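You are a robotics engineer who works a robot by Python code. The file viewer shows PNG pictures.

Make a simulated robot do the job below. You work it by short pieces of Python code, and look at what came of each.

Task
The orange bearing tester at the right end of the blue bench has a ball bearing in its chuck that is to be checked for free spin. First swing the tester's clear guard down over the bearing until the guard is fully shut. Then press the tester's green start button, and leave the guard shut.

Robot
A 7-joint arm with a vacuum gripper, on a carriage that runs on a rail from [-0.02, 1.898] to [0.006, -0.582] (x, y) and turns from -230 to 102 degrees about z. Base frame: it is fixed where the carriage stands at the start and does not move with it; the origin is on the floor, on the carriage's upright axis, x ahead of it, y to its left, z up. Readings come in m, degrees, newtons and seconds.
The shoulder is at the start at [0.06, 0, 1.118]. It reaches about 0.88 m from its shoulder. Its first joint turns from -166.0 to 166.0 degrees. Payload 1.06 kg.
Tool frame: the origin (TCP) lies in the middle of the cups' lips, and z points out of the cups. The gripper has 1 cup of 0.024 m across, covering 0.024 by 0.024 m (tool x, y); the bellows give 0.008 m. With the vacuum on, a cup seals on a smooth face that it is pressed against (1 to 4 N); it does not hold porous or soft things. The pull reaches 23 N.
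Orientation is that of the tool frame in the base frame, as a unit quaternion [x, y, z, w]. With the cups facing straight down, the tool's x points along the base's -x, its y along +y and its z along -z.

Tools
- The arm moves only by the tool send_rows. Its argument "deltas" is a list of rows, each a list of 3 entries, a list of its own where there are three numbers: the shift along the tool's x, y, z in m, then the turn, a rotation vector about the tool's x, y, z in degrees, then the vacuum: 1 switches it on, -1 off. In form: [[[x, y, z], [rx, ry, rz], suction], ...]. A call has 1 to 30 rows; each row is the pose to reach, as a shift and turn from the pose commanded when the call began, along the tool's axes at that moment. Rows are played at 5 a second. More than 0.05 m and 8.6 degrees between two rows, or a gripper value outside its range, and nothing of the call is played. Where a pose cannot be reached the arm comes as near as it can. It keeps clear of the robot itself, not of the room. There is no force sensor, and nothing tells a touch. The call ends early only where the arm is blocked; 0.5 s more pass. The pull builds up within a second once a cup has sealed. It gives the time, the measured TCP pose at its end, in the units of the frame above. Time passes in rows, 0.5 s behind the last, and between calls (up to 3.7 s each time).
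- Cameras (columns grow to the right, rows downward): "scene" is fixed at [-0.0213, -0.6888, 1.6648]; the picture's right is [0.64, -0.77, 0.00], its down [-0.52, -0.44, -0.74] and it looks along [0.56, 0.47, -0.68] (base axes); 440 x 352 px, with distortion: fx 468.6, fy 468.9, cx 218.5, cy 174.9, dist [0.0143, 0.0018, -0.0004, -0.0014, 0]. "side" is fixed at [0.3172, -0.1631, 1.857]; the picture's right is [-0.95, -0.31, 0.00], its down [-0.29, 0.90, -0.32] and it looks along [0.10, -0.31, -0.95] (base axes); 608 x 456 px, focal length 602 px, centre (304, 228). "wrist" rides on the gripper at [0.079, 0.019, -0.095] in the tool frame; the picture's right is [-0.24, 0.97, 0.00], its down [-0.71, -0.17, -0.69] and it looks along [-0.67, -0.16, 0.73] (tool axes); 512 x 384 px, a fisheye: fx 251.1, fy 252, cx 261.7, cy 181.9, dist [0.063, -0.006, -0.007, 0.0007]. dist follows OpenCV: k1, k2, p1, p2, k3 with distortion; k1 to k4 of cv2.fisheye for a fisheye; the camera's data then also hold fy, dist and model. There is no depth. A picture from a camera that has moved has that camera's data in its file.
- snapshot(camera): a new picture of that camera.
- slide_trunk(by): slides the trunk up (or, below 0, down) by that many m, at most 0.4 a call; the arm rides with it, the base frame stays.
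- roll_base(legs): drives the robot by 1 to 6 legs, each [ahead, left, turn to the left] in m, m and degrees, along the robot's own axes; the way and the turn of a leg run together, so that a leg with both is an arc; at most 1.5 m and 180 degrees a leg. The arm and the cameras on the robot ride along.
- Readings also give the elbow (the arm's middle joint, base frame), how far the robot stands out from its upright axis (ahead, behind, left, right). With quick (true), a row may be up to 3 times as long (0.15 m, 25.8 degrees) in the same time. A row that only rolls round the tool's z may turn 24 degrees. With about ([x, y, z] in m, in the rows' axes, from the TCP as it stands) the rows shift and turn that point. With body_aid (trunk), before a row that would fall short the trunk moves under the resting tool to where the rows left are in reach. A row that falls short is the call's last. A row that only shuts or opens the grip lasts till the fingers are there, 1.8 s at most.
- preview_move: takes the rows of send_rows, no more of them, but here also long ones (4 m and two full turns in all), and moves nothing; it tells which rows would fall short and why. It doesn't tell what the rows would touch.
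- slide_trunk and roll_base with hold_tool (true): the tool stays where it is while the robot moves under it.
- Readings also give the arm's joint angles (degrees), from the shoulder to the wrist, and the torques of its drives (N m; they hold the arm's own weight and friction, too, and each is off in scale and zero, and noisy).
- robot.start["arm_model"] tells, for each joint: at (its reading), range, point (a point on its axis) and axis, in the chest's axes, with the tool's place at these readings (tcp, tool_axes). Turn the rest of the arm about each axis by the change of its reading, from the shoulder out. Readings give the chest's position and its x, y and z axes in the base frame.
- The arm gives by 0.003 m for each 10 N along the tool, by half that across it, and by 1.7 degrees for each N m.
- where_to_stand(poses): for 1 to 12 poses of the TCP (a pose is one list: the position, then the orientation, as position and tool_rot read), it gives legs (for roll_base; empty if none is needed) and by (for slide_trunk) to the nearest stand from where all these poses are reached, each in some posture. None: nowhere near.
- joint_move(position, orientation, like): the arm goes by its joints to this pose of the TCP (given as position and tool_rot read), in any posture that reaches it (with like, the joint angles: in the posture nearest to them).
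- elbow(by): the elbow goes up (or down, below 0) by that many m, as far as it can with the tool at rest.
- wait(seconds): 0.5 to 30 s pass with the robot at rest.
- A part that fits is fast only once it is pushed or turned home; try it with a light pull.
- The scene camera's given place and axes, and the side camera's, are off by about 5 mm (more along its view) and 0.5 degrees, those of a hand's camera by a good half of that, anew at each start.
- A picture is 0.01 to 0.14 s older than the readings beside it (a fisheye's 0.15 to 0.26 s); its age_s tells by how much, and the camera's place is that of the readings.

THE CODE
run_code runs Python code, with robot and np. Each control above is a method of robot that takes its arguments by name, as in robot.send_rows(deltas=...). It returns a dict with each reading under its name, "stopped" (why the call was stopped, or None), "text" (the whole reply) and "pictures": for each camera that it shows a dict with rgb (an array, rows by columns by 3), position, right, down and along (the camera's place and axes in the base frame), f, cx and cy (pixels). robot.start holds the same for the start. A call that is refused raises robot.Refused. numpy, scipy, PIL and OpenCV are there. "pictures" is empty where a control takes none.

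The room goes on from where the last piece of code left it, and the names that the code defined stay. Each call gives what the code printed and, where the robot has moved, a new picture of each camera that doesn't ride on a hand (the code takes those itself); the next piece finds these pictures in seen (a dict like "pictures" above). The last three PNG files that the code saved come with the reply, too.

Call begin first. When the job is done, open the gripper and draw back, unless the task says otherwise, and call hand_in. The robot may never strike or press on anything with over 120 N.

Request:
begin()

```text
The code runs in /workdir/runs/start0.
clock: 0.0
position: [0.1296, -0.3646, 1.2778]
tool_rot: [0.001, 1.0, 0.0, 0.0]
joint angles: [66.4, -2.7, -12.1, 94.6, -0.6, 88.0, -78.5]
joint torques: [0.53, -5.13, 0.45, -7.15, -0.01, -0.04, 0.02]
elbow: [0.0618, -0.0193, 1.4509]
trunk travel left (down, up): [-0.525, 0.065]
robot x, y, heading: [-0.0027, -0.0019, -0.0]
stands out: [0.218, 0.223, 2.109, 0.793]
chest position: [0.0, -0.0002, 1.1175]
chest axes: [[1.0, 0.0, 0.0], [0.0, 1.0, 0.0], [0.0, 0.0, 1.0]]
at 0 s; pictures: scene, side
```

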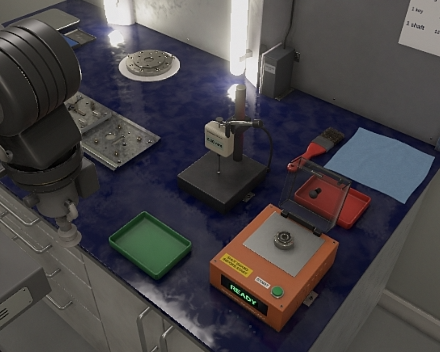

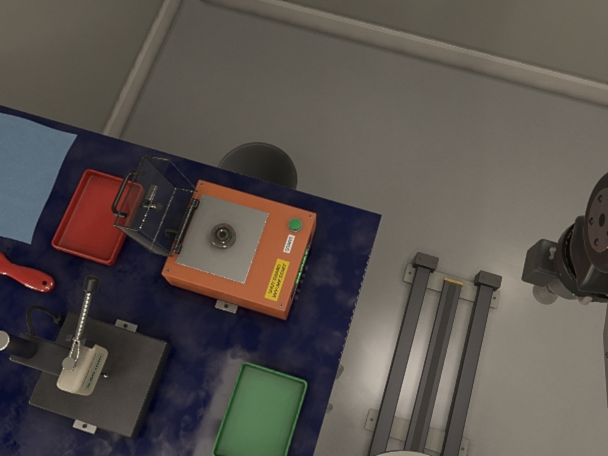

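```python
from PIL import Image
import cv2
print({k:v for k,v in robot.start.items() if k not in('pictures',)})
P=robot.start['pictures']
for k,v in P.items():
    print(k,{a:b for a,b in v.items() if a!='rgb'})
def crop(rgb,box,s,name):
    im=Image.fromarray(np.asarray(rgb).astype(np.uint8)).crop(box)
    im=im.resize((im.width*s,im.height*s),Image.BICUBIC); im.save(name)
crop(P['scene']['rgb'],(190,130,390,350),5,'a.png')
crop(P['side']['rgb'],(90,130,330,340),5,'b.png')
w=robot.snapshot(camera='wrist')
print(w.keys())
wp=w['pictures']['wrist']
print({a:b for a,b in wp.items() if a!='rgb'})
crop(wp['rgb'],(0,0,512,384),2,'c.png')
```

```text
{'stopped': None, 'text': 'clock: 0.0\nposition: [0.1296, -0.3646, 1.2778]\ntool_rot: [0.001, 1.0, 0.0, 0.0]\njoint angles: [66.4, -2.7, -12.1, 94.6, -0.6, 88.0, -78.5]\njoint torques: [0.53, -5.13, 0.45, -7.15, -0.01, -0.04, 0.02]\nelbow: [0.0618, -0.0193, 1.4509]\ntrunk travel left (down, up): [-0.525, 0.065]\nrobot x, y, heading: [-0.0027, -0.0019, -0.0]\nstands out: [0.218, 0.223, 2.109, 0.793]\nchest position: [0.0, -0.0002, 1.1175]\nchest axes: [[1.0, 0.0, 0.0], [0.0, 1.0, 0.0], [0.0, 0.0, 1.0]]', 'clock': 0.0, 'position': [0.1296, -0.3646, 1.2778], 'tool_rot': [0.001, 1.0, 0.0, 0.0], 'joint angles': [66.4, -2.7, -12.1, 94.6, -0.6, 88.0, -78.5], 'joint torques': [0.53, -5.13, 0.45, -7.15, -0.01, -0.04, 0.02], 'elbow': [0.0618, -0.0193, 1.4509], 'trunk travel left (down, up)': [-0.525, 0.065], 'robot x, y, heading': [-0.0027, -0.0019, -0.0], 'stands out': [0.218, 0.223, 2.109, 0.793], 'chest position': [0.0, -0.0002, 1.1175], 'chest axes': [[1.0, 0.0, 0.0], [0.0, 1.0, 0.0], [0.0, 0.0, 1.0]], 'arm_model': {'at': [66.43, -2.72, -12.13, 94.65, -0.57, 88.01, -78.53], 'range': [[-164.0, 164.0], [-84.0, 118.0], [-147.0, 147.0], [2.0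, 147.0], [-164.0, 164.0], [-115.0, 115.0], [-172.0, 172.0]], 'point': [[0.06, 0.0, -0.1637], [0.06, 0.0, 0.0], [0.0581, 0.0043, 0.0993], [0.061, -0.0218, 0.3327], [0.083, -0.1321, 0.3658], [0.13, -0.3636, 0.3576], [0.13, -0.3636, 0.2876]], 'axis': [[0.0, 0.0, -1.0], [0.9166, 0.3999, 0.0], [-0.019, 0.0435, 0.9989], [0.98, 0.1985, 0.01], [0.1987, -0.9794, -0.0347], [0.98, 0.1989, 0.0], [0.0, 0.0, -1.0]], 'slides': [False, False, False, False, False, False, False], 'tcp': [0.13, -0.3637, 0.1596], 'tool_axes': [[-1.0, 0.0, 0.0], [0.0, 1.0, 0.0], [0.0, 0.0, -1.0]]}}
scene {'position': array([-0.0213, -0.6888,  1.6648]), 'right': array([ 0.6438, -0.7652,  0.    ]), 'down': array([-0.5171, -0.4352, -0.737 ]), 'along': array([ 0.5639,  0.4745, -0.6759]), 'f': 468.6, 'cx': 218.5, 'cy': 174.9, 'fy': 468.9, 'dist': array([ 0.0143,  0.0018, -0.0004, -0.0014,  0.    ]), 'model': 'radial', 'age_s': 0.041}
wrist {'position': array([ 0.0507, -0.3442,  1.3719]), 'right': array([ 2.343e-01,  9.721e-01, -7.000e-04]), 'down': array([ 0.7081, -0.1701,  0.6853]), 'along': array([ 0.6661, -0.1611, -0.7282]), 'f': 251.1, 'cx': 261.7, 'cy': 181.9, 'fy': 252.0, 'dist': array([ 0.063 , -0.006 , -0.007 ,  0.0007]), 'model': 'fisheye', 'age_s': 0.195}
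side {'position': array([ 0.3172, -0.1631,  1.857 ]), 'right': array([-0.9506, -0.3105,  0.    ]), 'down': array([-0.2937,  0.8994, -0.3237]), 'along': array([ 0.1005, -0.3077, -0.9462]), 'f': 601.6, 'cx': 304.0, 'cy': 228.0, 'age_s': 0.033}
dict_keys(['stopped', 'text', 'taken', 'pictures'])
{'position': array([ 0.0507, -0.3442,  1.3719]), 'right': array([ 2.343e-01,  9.721e-01, -7.000e-04]), 'down': array([ 0.7081, -0.1701,  0.6853]), 'along': array([ 0.6661, -0.1611, -0.7282]), 'f': 251.1, 'cx': 261.7, 'cy': 181.9, 'fy': 252.0, 'dist': array([ 0.063 , -0.006 , -0.007 ,  0.0007]), 'model': 'fisheye', 'age_s': 0.195}
at 0 s; pictures: a.png, b.png, c.png
```

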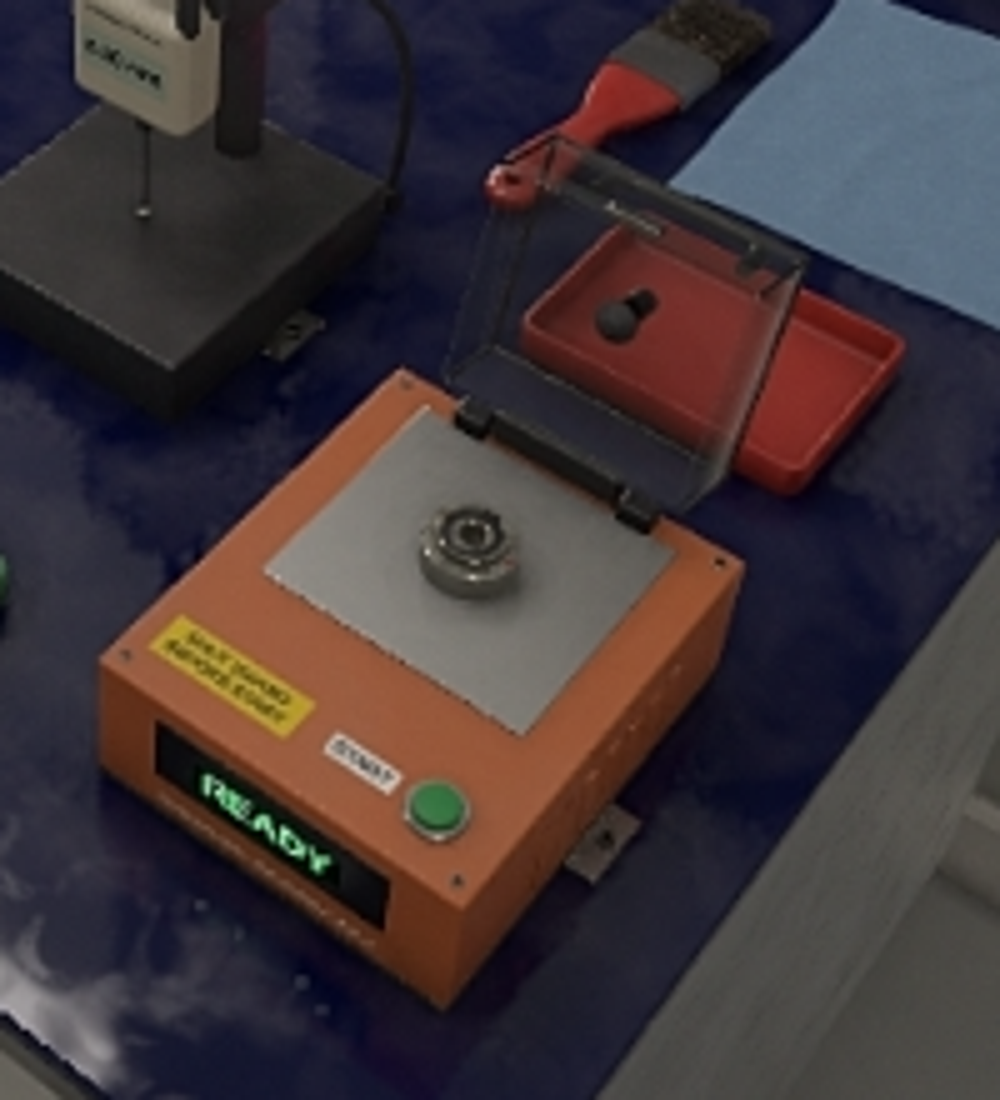

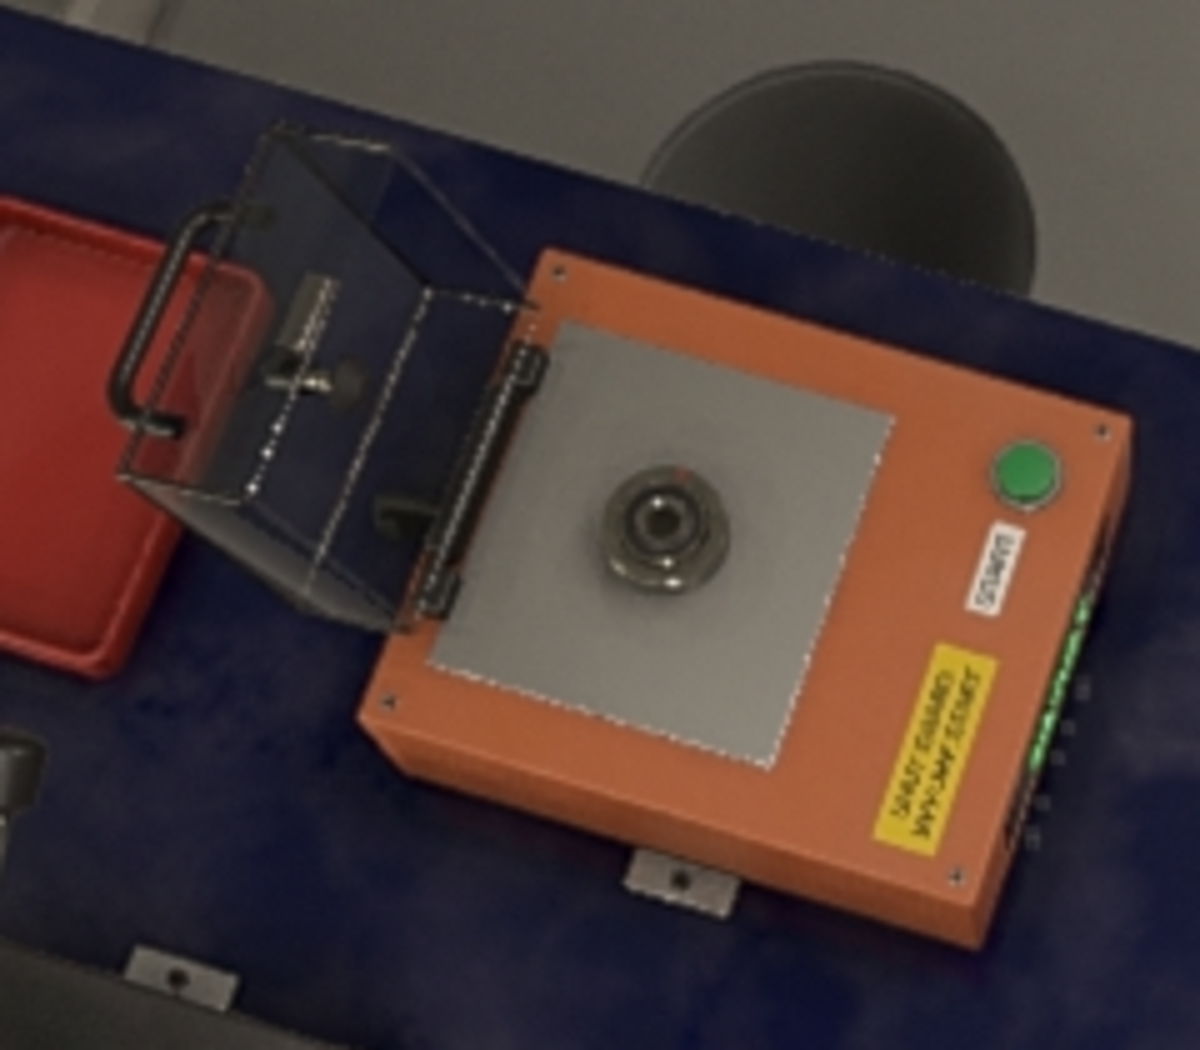

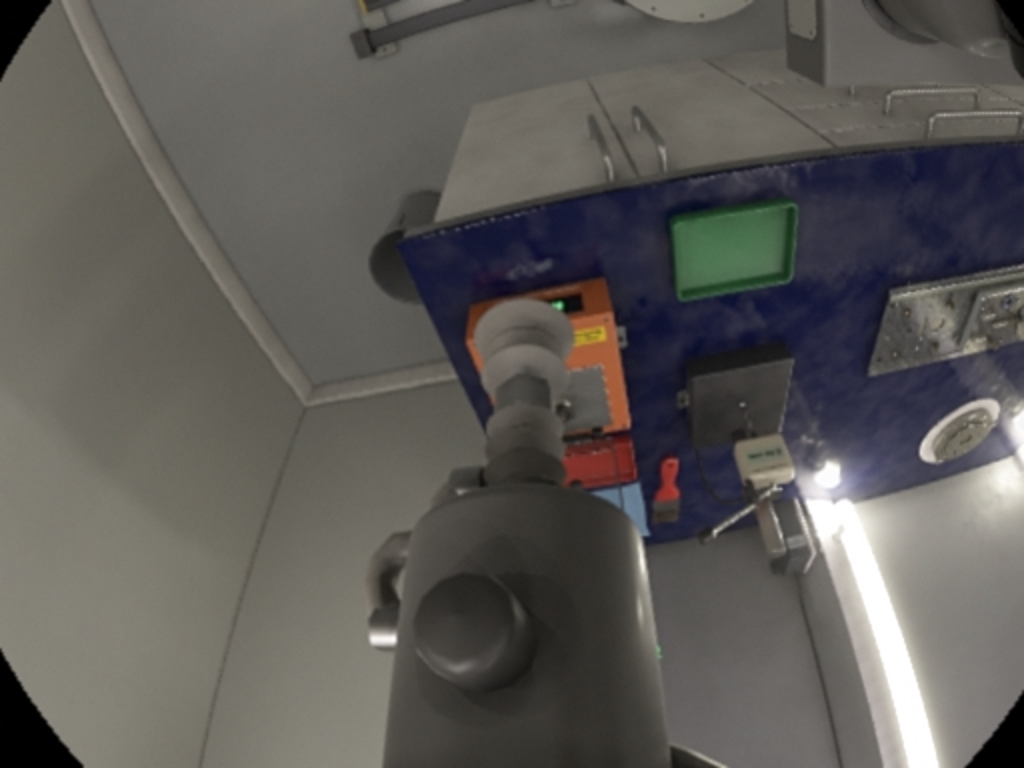

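```python
from scipy.spatial.transform import Rotation as R
def ray(c,u,v):
    f=c['f'];fy=c.get('fy',f)
    K=np.array([[f,0,c['cx']],[0,fy,c['cy']],[0,0,1.]])
    pt=np.array([[[u,v]]],float)
    m=c.get('model')
    if m=='fisheye': x=cv2.fisheye.undistortPoints(pt,K,np.array(c['dist'],float))[0,0]
    elif m: x=cv2.undistortPoints(pt,K,np.array(c['dist'],float))[0,0]
    else: x=np.array([(u-c['cx'])/f,(v-c['cy'])/fy])
    d=x[0]*np.array(c['right'])+x[1]*np.array(c['down'])+np.array(c['along'])
    return np.array(c['position']),d/np.linalg.norm(d)
def proj(c,p):
    p=np.atleast_2d(np.array(p,float))-np.array(c['position'])
    q=np.stack([p@np.array(c['right']),p@np.array(c['down']),p@np.array(c['along'])],1)
    f=c['f'];fy=c.get('fy',f);m=c.get('model')
    if m=='fisheye':
        r=np.hypot(q[:,0],q[:,1]);th=np.arctan2(r,q[:,2]);k=c['dist']
        td=th*(1+k[0]*th**2+k[1]*th**4+k[2]*th**6+k[3]*th**8)
        x=q[:,0]/np.maximum(r,1e-9)*td;y=q[:,1]/np.maximum(r,1e-9)*td
    else:
        x=q[:,0]/q[:,2];y=q[:,1]/q[:,2]
        if m:
            k1,k2,p1,p2,k3=c['dist'];r2=x*x+y*y;a=1+k1*r2+k2*r2*r2+k3*r2**3
            x,y=x*a+2*p1*x*y+p2*(r2+2*x*x),y*a+p1*(r2+2*y*y)+2*p2*x*y
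    return np.stack([c['cx']+f*x,c['cy']+fy*y],1)
def tri(rays):
    A=np.zeros((3,3));b=np.zeros(3)
    for o,d in rays:
        M=np.eye(3)-np.outer(d,d);A+=M;b+=M@o
    p=np.linalg.solve(A,b)
    return p,[float(np.linalg.norm(np.cross(p-o,d))) for o,d in rays]
def onz(c,u,v,z):
    o,d=ray(c,u,v);return o+d*(z-o[2])/d[2]
sc=lambda x,y:(190+(x+.5)/5-.5,130+(y+.5)/5-.5)
sd=lambda x,y:(90+(x+.5)/5-.5,130+(y+.5)/5-.5)
pts={'button':((437,806),(1027,472)),
'screwFR':((457,881),(1102,430)),'screwFL':((126,655),(956,876)),'screwBL':((405,384),(388,701)),'screwBR':((720,563),(558,272)),
'plateFL':((265,572),(770,767)),'plateFR':((524,735),(895,418)),'plateBL':((427,405),(430,661)),'plateBR':((675,551),(563,322)),
'bearing':((472,532),(660,517)),
'hingeL':((473,415),(438,592)),'hingeR':((637,508),(527,365)),
'gFtopL':((553,136),(122,474)),'gFtopR':((806,262),(283,128)),
'gFbotL':((497,195),(247,497)),'gFbotR':((765,300),(388,150)),
'gBtopL':((495,345),(308,598)),'gBtopR':((725,470),(428,291)),
'ball':((617,320),(345,382)),
'footR':((605,843),(0,0))}
np.set_printoptions(precision=4,suppress=True)
T={}
for k,(a,b) in pts.items():
    if b==(0,0):continue
    p,e=tri([ray(P['scene'],*sc(*a)),ray(P['side'],*sd(*b))]);T[k]=p;print(k,p,np.round(e,4))
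crop(P['scene']['rgb'],(270,145,365,245),10,'a.png')
crop(P['side']['rgb'],(105,145,210,265),9,'b.png')
```

```text
button [ 0.4257 -0.4608  0.9333] [0.007 0.007]
screwFR [ 0.4071 -0.4832  0.9298] [0.0074 0.0074]
screwFL [ 0.4052 -0.3288  0.9308] [0.0066 0.0066]
screwBL [ 0.5953 -0.3261  0.9286] [0.0068 0.0068]
screwBR [ 0.5977 -0.4807  0.9272] [0.0074 0.0074]
plateFL [ 0.4728 -0.3439  0.9295] [0.0062 0.0062]
plateFR [ 0.4738 -0.4666  0.93  ] [0.0064 0.0064]
plateBL [ 0.5871 -0.3422  0.9327] [0.006 0.006]
plateBR [ 0.5893 -0.4641  0.9293] [0.007 0.007]
bearing [ 0.5291 -0.4044  0.9502] [0.0075 0.0075]
hingeL [ 0.5914 -0.3629  0.9375] [0.0065 0.0065]
hingeR [ 0.5923 -0.4434  0.9377] [0.0072 0.0072]
gFtopL [ 0.6601 -0.3449  1.0383] [0.0068 0.0068]
gFtopR [ 0.6601 -0.4612  1.0372] [0.0063 0.0063]
gFbotL [ 0.6208 -0.3478  1.0362] [0.0105 0.0105]
gFbotR [ 0.6249 -0.4619  1.0432] [0.0065 0.0065]
gBtopL [ 0.6295 -0.3478  0.9402] [0.0061 0.0061]
gBtopR [ 0.6347 -0.4591  0.9352] [0.0061 0.0061]
ball [ 0.6263 -0.4036  0.9941] [0.0068 0.0068]
at 0 s; pictures: a.png, b.png
```

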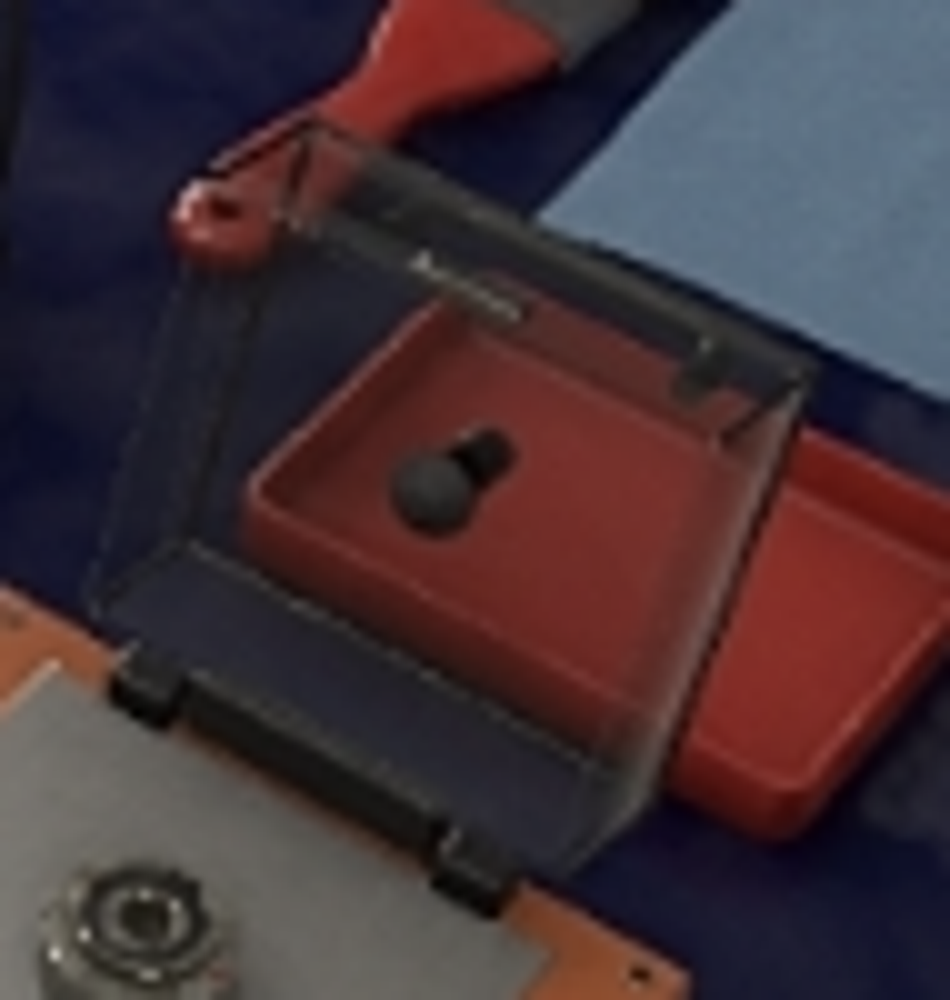

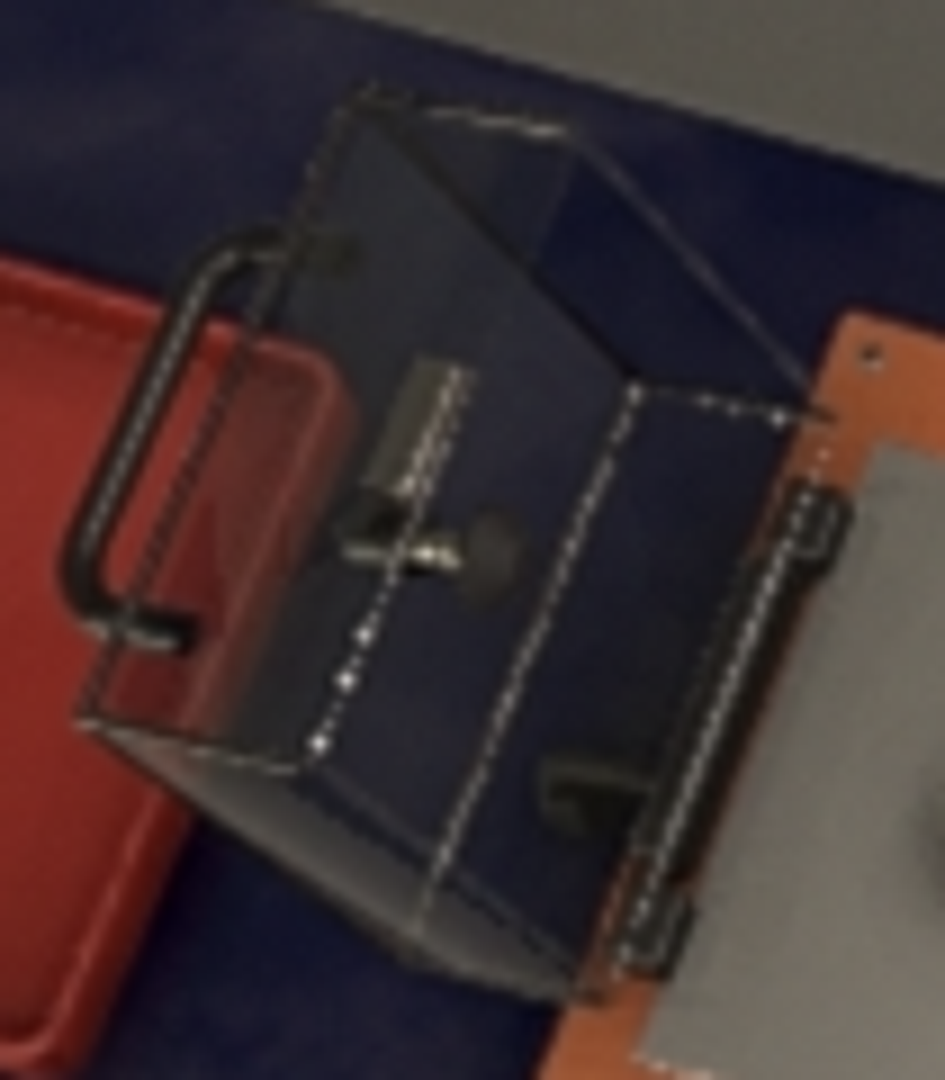

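```python
for k,(a,b) in {'gaugeTip':((259,123),(92,283)),'gaugeFoot':((247,197),(125,325)),'gaugeHead':((217,124),(72,375)),'benchFoot':((279,331),(310,240))}.items():
    print(k,*tri([ray(P['scene'],*a),ray(P['side'],*b)]))
S={'r':robot.start}
def pose():
    r=S['r'];return np.array(r['position']),R.from_quat(r['tool_rot'])
S['cmd']=pose()
DOWN=R.from_quat([0,1,0,0])
def rows_for(targets,vac=-1,step=0.03,astep=6):
    p0,R0=S['cmd'];rows=[];pp,RR=p0,R0
    for p,Rt in targets:
        p=np.array(p,float);dr=(RR.inv()*Rt).as_rotvec()
        n=max(1,int(np.ceil(max(np.linalg.norm(p-pp)/step,np.degrees(np.linalg.norm(dr))/astep)-1e-9)))
        for i in range(1,n+1):
            pi=pp+(p-pp)*i/n;Ri=RR*R.from_rotvec(dr*i/n)
            rows.append((pi,Ri))
        pp,RR=p,Rt
    return rows
def enc(rows,vac):
    p0,R0=S['cmd']
    return [[R0.inv().apply(p-p0).tolist(),np.degrees((R0.inv()*Ri).as_rotvec()).tolist(),vac] for p,Ri in rows]
def show(r):
    print('t',r['clock'],'pos',r['position'],'rot',r['tool_rot'],'stopped',r['stopped'],'\n  q',r['joint angles'],'tau',r['joint torques'],'elbow',r['elbow'])
def go(targets,vac=-1,step=0.03,astep=6,verbose=True):
    rows=rows_for(targets,vac,step,astep)
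    while rows:
        ch,rows=rows[:30],rows[30:]
        r=robot.send_rows(deltas=enc(ch,vac));S['r']=r
        S['cmd']=ch[-1]
        p,Rm=pose()
        e=np.linalg.norm(p-ch[-1][0]);ea=np.degrees((Rm.inv()*ch[-1][1]).magnitude())
        if r['stopped'] or e>0.01 or ea>3:
            print('PROBLEM',r['text']);S['cmd']=pose();return r
    if verbose: show(r);print('  err',p-S['cmd'][0],round(ea,2))
    return r
def prev(targets):
    print(robot.preview_move(deltas=enc([(np.array(p,float),Rt) for p,Rt in targets],-1))['text'])
prev([((0.40,-0.40,1.25),DOWN),((0.45,-0.40,1.12),DOWN),((0.72,-0.40,1.12),DOWN),((0.72,-0.40,1.0),DOWN),((0.5,-0.4,0.98),DOWN),((0.425,-0.46,0.93),DOWN)])
```

```text
gaugeTip [ 0.6334 -0.2514  1.0938] [0.003920342182376084, 0.0039203421823760356]
gaugeFoot [ 0.6465 -0.2284  0.8556] [0.008832000803357632, 0.008832000803357646]
gaugeHead [ 0.6321 -0.1367  1.0364] [0.0017007416858443901, 0.001700741685844441]
benchFoot [ 0.4093 -0.4792  0.8295] [0.0003052284719698385, 0.0003052284719698457]
would fall short: row 3, 4, 5 (row 3: the arm is stretched; short by 0.142 m and 0.0 degrees; another posture of the arm reaches the last pose; with body_aid the robot looks for a place from which the rows are in reach)
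at 0 s; pictures: scene, side
```

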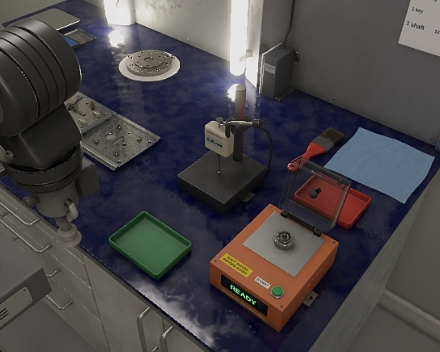

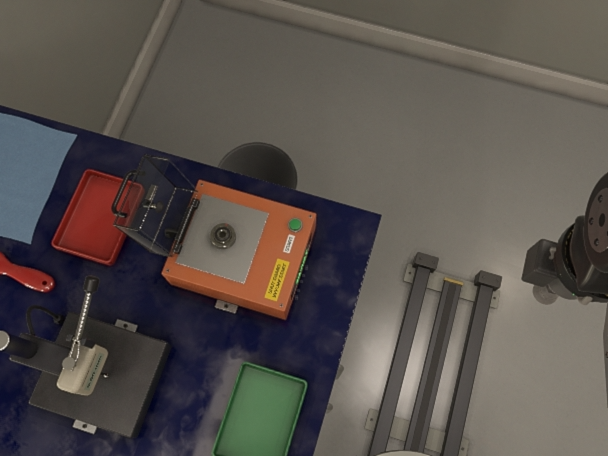

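```python
go([((0.40,-0.36,1.28),DOWN)])
r=robot.roll_base(legs=[[0,-0.40,0]],hold_tool=True);S['r']=r;print(r['text']);S['cmd']=pose()
```

```text
t 2.5 pos [0.4016, -0.3574, 1.2818] rot [0.001, 1.0, 0.0, -0.001] stopped None 
  q [46.4, 20.5, 0.3, 65.1, -0.2, 94.5, -46.1] tau [0.76, -9.44, 0.46, -6.63, 0.09, -0.08, -0.02] elbow [0.1616, -0.1069, 1.4157]
  err [0.0016 0.0026 0.0018] 0.16
clock: 10.9
position: [0.4013, -0.3551, 1.2812]
tool_rot: [0.001, 1.0, 0.0, 0.0]
joint angles: [19.7, -8.7, 23.4, 99.3, 3.5, 88.7, 3.4]
joint torques: [0.6, -3.82, -0.51, -7.04, -0.02, 0.0, 0.0]
elbow: [0.0528, -0.3793, 1.4516]
trunk travel left (down, up): [-0.525, 0.065]
robot x, y, heading: [0.0033, -0.3977, -0.0]
stands out: [0.438, 0.223, 2.506, 0.397]
chest position: [0.0034, -0.3963, 1.1184]
chest axes: [[1.0, -0.0023, 0.0], [0.0023, 1.0, -0.0001], [0.0, 0.0001, 1.0]]
at 11 s; pictures: scene, side
```

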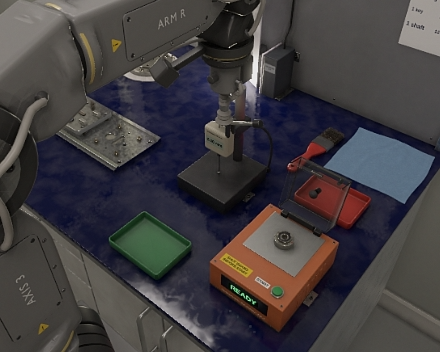

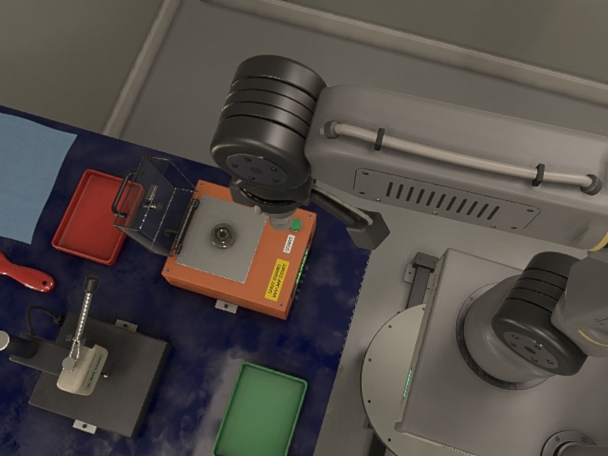

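```python
V={}
def yaw(a,tilt=0): return R.from_euler('y',tilt,degrees=True)*R.from_euler('z',a,degrees=True)*DOWN
def snap(name,cams=('wrist','scene','side')):
    V[name]={'pose':pose()}
    for c in cams: V[name][c]=robot.snapshot(camera=c)['pictures'][c]
    return V[name]
go([((0.47,-0.35,1.10),DOWN)]);robot.wait(seconds=0.5);snap('v1')
go([((0.47,-0.47,1.08),DOWN)]);robot.wait(seconds=0.5);snap('v2')
go([((0.53,-0.49,1.08),yaw(80))],astep=8);robot.wait(seconds=0.5);snap('v3')
for n,f in zip(('v1','v2','v3'),'abc'): crop(V[n]['wrist']['rgb'],(0,0,512,384),2,f+'.png')
```

```text
t 12.8 pos [0.4688, -0.3467, 1.0999] rot [0.001, 1.0, 0.0, -0.001] stopped None 
  q [15.8, 10.0, 25.0, 110.8, -4.9, 60.3, 11.2] tau [0.98, -6.89, 0.94, -6.62, 0.04, -0.09, -0.03] elbow [0.1563, -0.4052, 1.4384]
  err [-0.0012  0.0033 -0.0001] 0.16
t 14.7 pos [0.4706, -0.4686, 1.0771] rot [0.001, 1.0, 0.001, 0.0] stopped None 
  q [26.0, 11.8, 17.7, 111.8, -4.2, 57.0, -6.5] tau [0.18, -7.61, 0.84, -6.05, -0.1, 0.08, 0.05] elbow [0.1601, -0.4306, 1.4351]
  err [ 0.0006  0.0014 -0.0029] 0.16
t 17.5 pos [0.5306, -0.4881, 1.0798] rot [-0.643, 0.766, 0.002, 0.001] stopped None 
  q [35.1, 23.5, 29.9, 98.0, -12.8, 62.1, -81.4] tau [0.26, -9.33, 2.25, -6.21, 0.01, -0.09, 0.06] elbow [0.2075, -0.4733, 1.4093]
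  err [ 0.0006  0.0019 -0.0002] 0.26
at 18 s; pictures: scene, side, a.png, b.png, c.png
```

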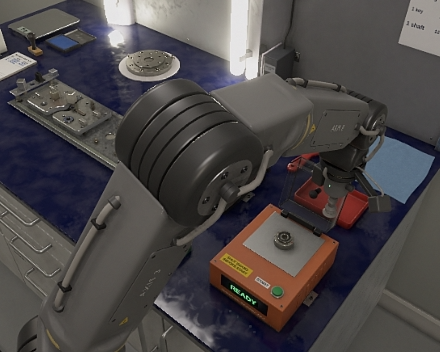

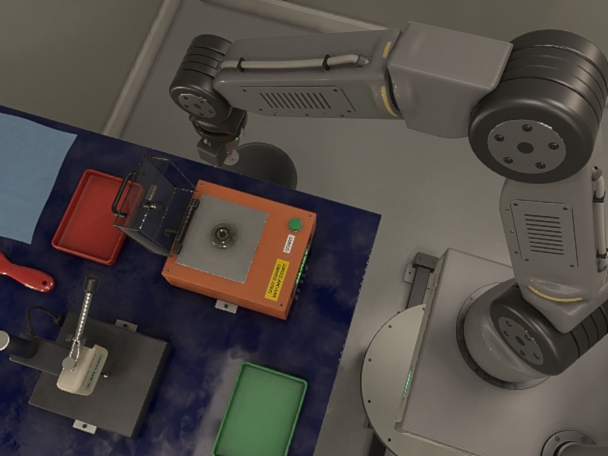

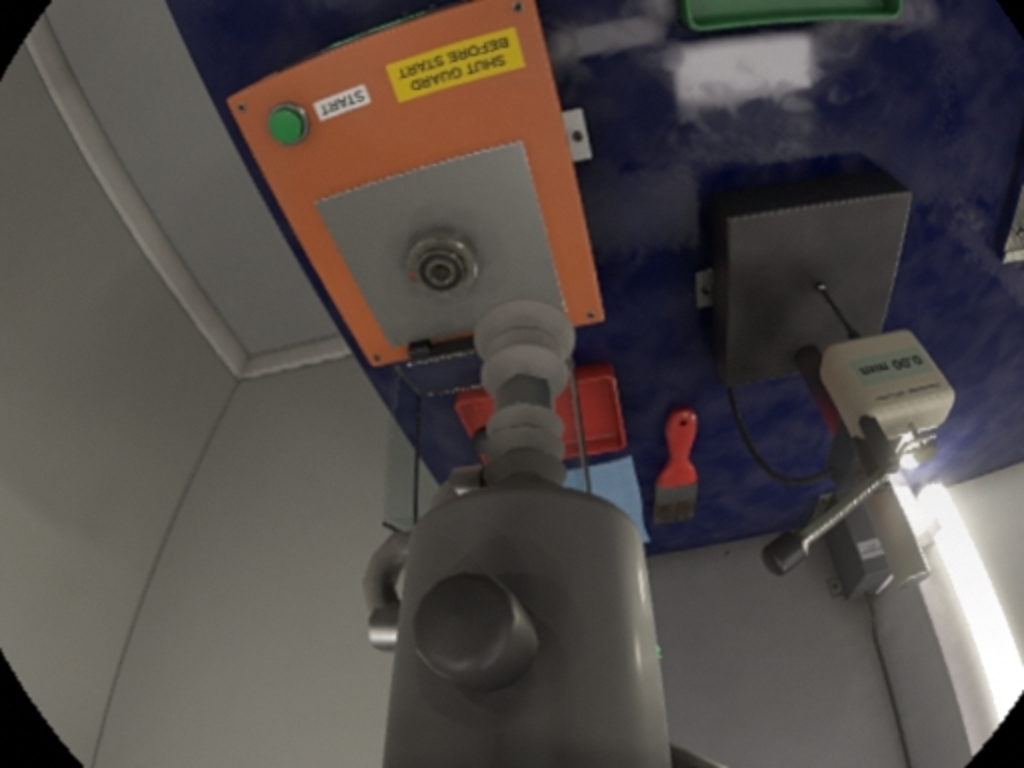

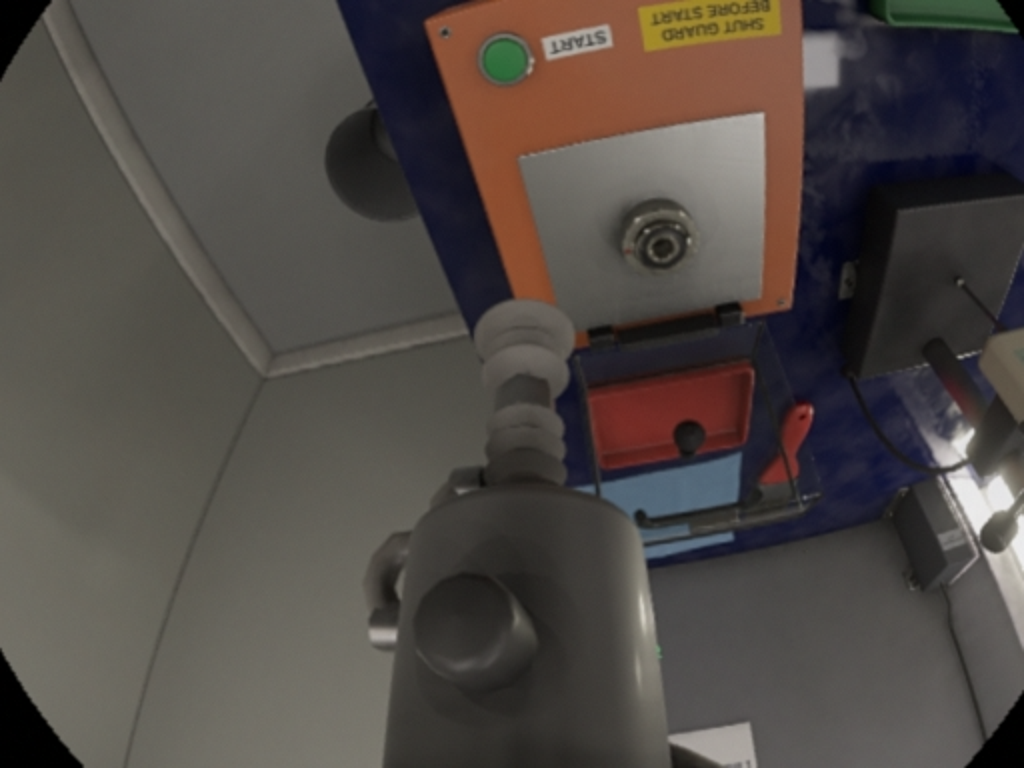

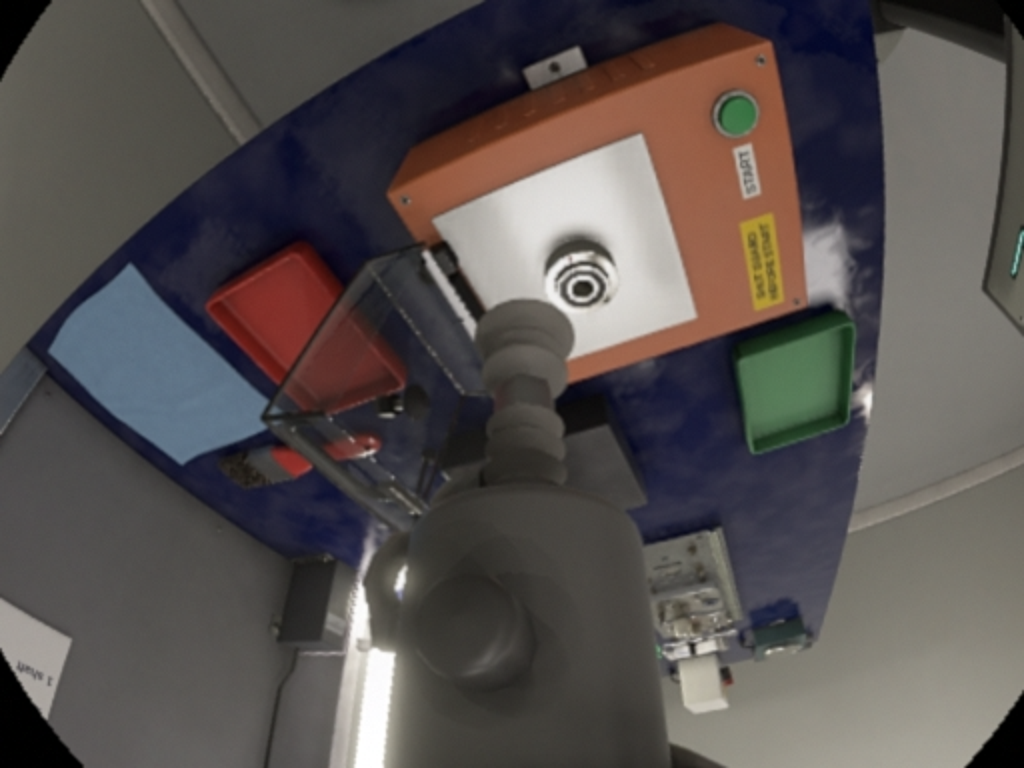

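```python
go([((0.56,-0.55,1.06),yaw(80)),((0.56,-0.55,1.01),yaw(80))]);robot.wait(seconds=0.5);snap('v4')
prev([((0.69,-0.54,1.04),yaw(100))])
crop(V['v4']['wrist']['rgb'],(0,0,512,384),2,'a.png')
crop(V['v4']['wrist']['rgb'],(90,100,290,300),5,'b.png')
```

```text
t 19.5 pos [0.56, -0.5498, 1.0096] rot [-0.643, 0.766, 0.002, 0.001] stopped None 
  q [35.8, 35.6, 25.5, 91.3, -17.2, 57.1, -85.0] tau [0.67, -10.92, 3.04, -5.75, -0.04, -0.09, 0.06] elbow [0.2519, -0.513, 1.3676]
  err [ 0.      0.0002 -0.0004] 0.26
every row is in reach
at 20 s; pictures: scene, side, a.png, b.png
```

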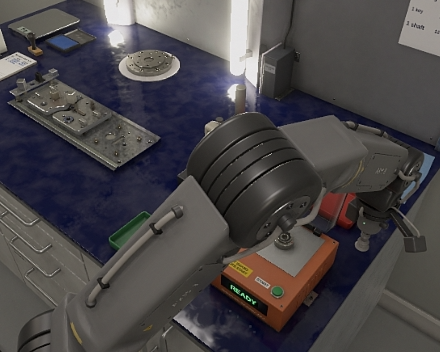

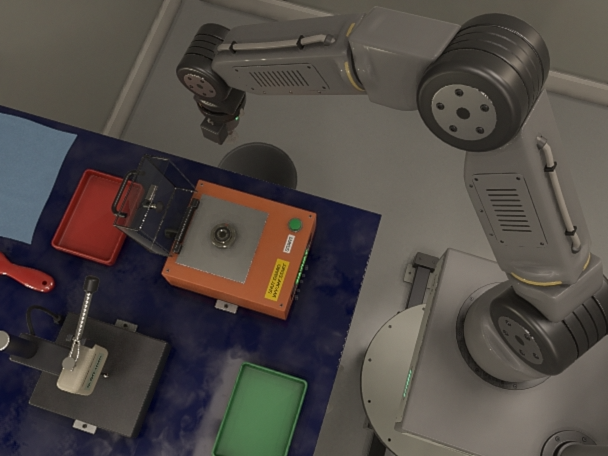

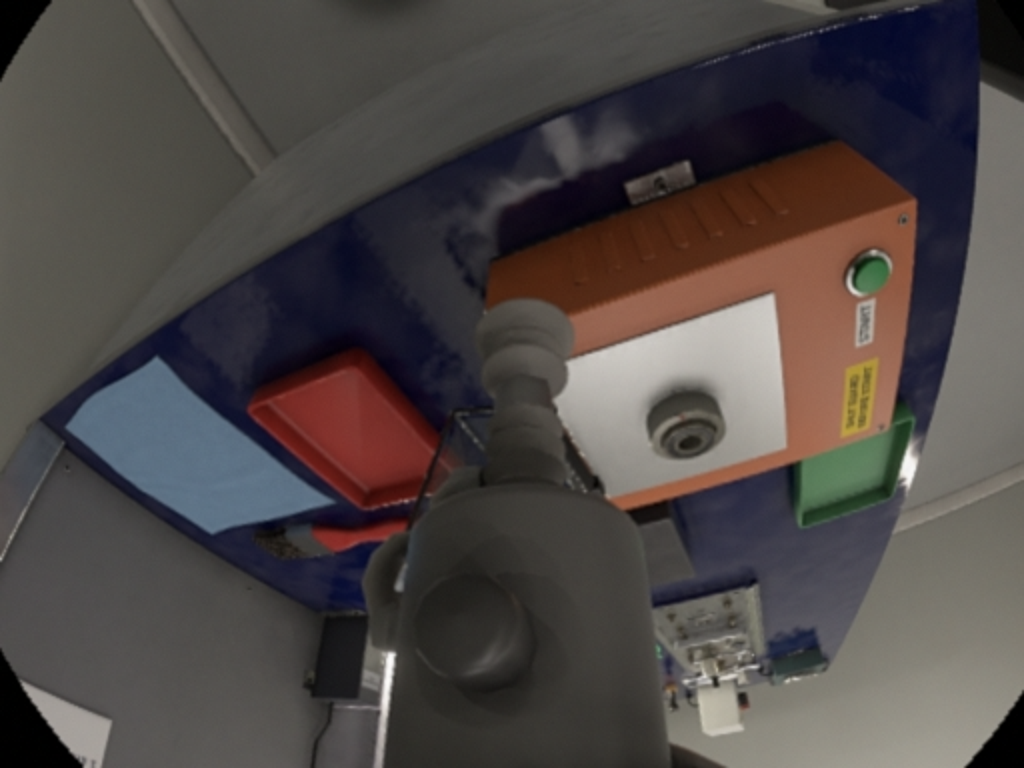

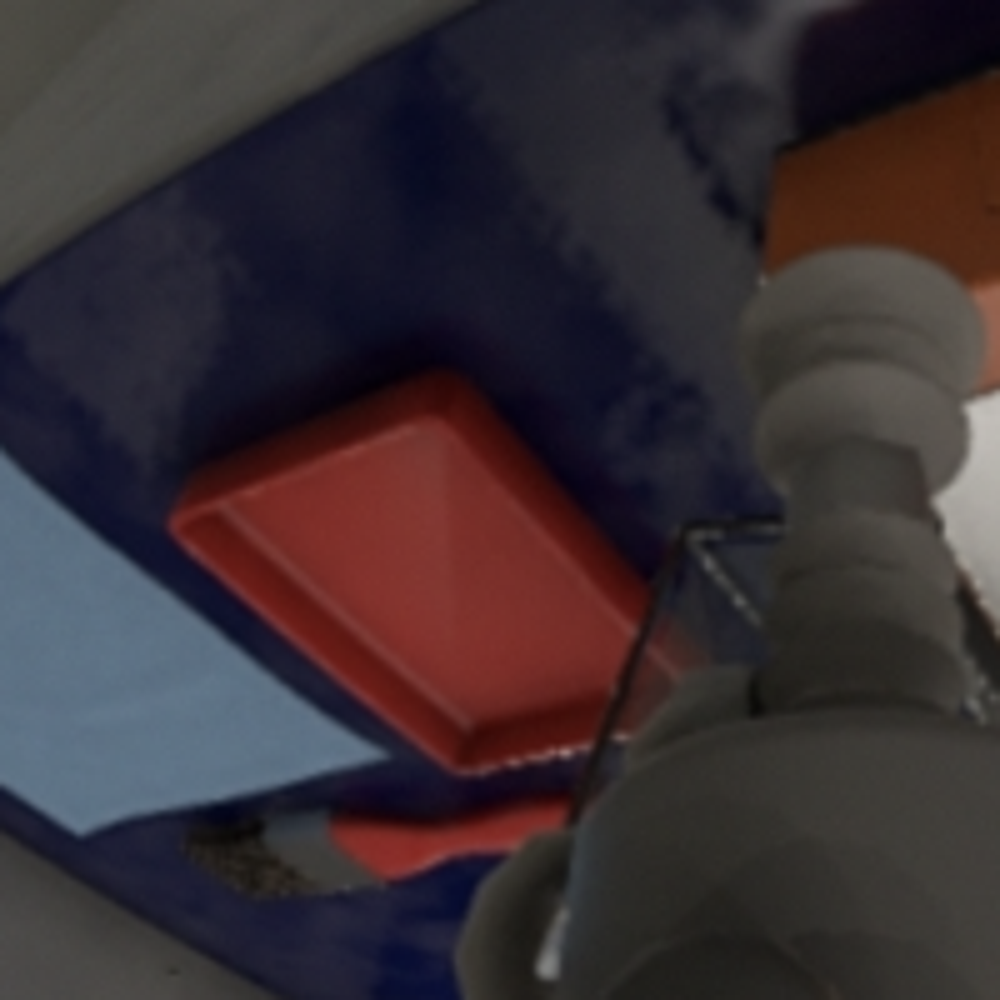

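```python
go([((0.58,-0.56,1.04),yaw(60)),((0.70,-0.56,1.02),yaw(45))]);robot.wait(seconds=0.5);snap('v5')
crop(V['v5']['wrist']['rgb'],(0,0,512,384),2,'a.png')
crop(V['v5']['wrist']['rgb'],(290,100,490,300),5,'b.png')
```

```text
t 22.2 pos [0.6998, -0.5595, 1.0208] rot [-0.384, 0.923, 0.002, -0.002] stopped None 
  q [19.7, 62.2, 16.2, 38.5, -14.4, 80.8, -54.9] tau [0.74, -14.44, 1.89, -6.74, -0.06, -0.04, 0.04] elbow [0.3606, -0.4889, 1.2415]
  err [-0.0002  0.0005  0.0008] 0.37
at 23 s; pictures: scene, side, a.png, b.png
```

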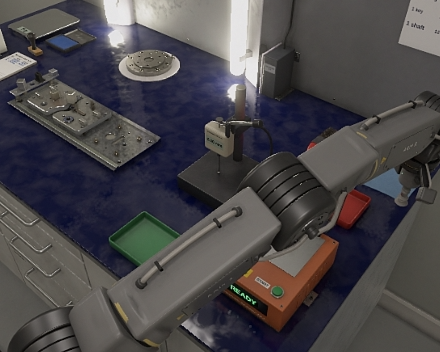

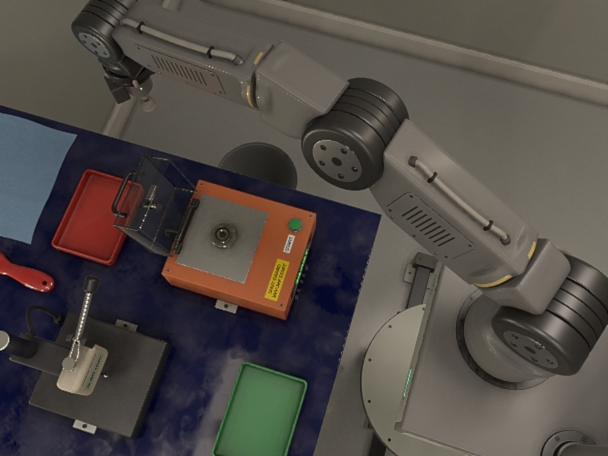

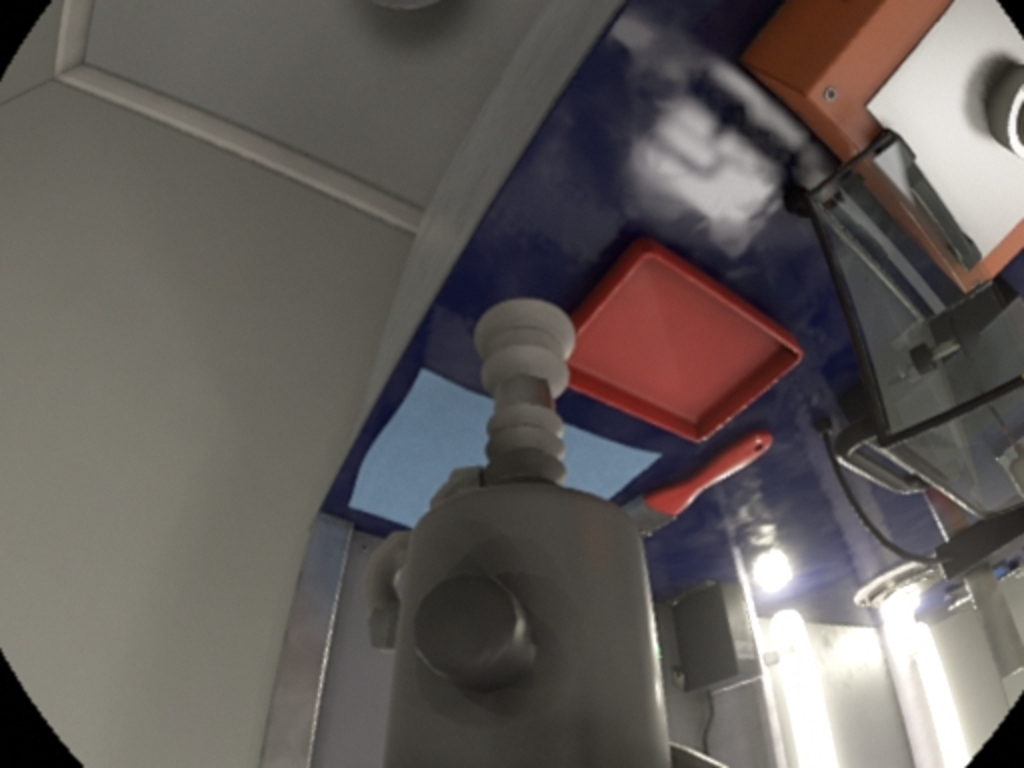

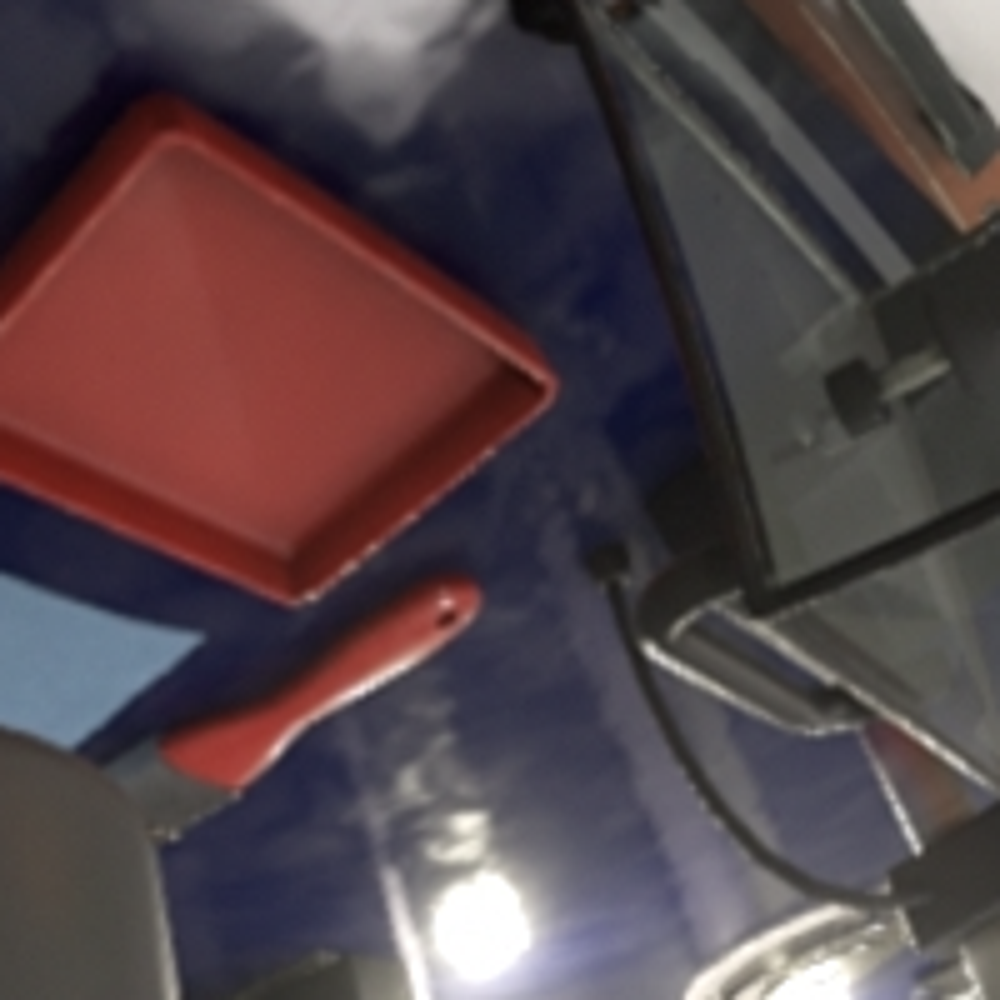

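```python
go([((0.70,-0.53,1.07),yaw(85))]);robot.wait(seconds=0.5);snap('v6')
crop(V['v6']['wrist']['rgb'],(0,0,512,384),2,'a.png')
crop(V['v6']['wrist']['rgb'],(290,80,490,300),5,'b.png')
crop(V['v3']['wrist']['rgb'],(110,90,270,280),6,'c.png')
```

```text
t 24.5 pos [0.6997, -0.5291, 1.0696] rot [-0.675, 0.738, 0.001, -0.002] stopped None 
  q [18.9, 59.0, 21.8, 37.5, -18.7, 85.8, -90.9] tau [0.31, -13.95, 2.08, -6.99, 0.0, 0.01, 0.07] elbow [0.3571, -0.4824, 1.2579]
  err [-0.0003  0.0009 -0.0004] 0.28
at 25 s; pictures: scene, side, a.png, b.png, c.png
```

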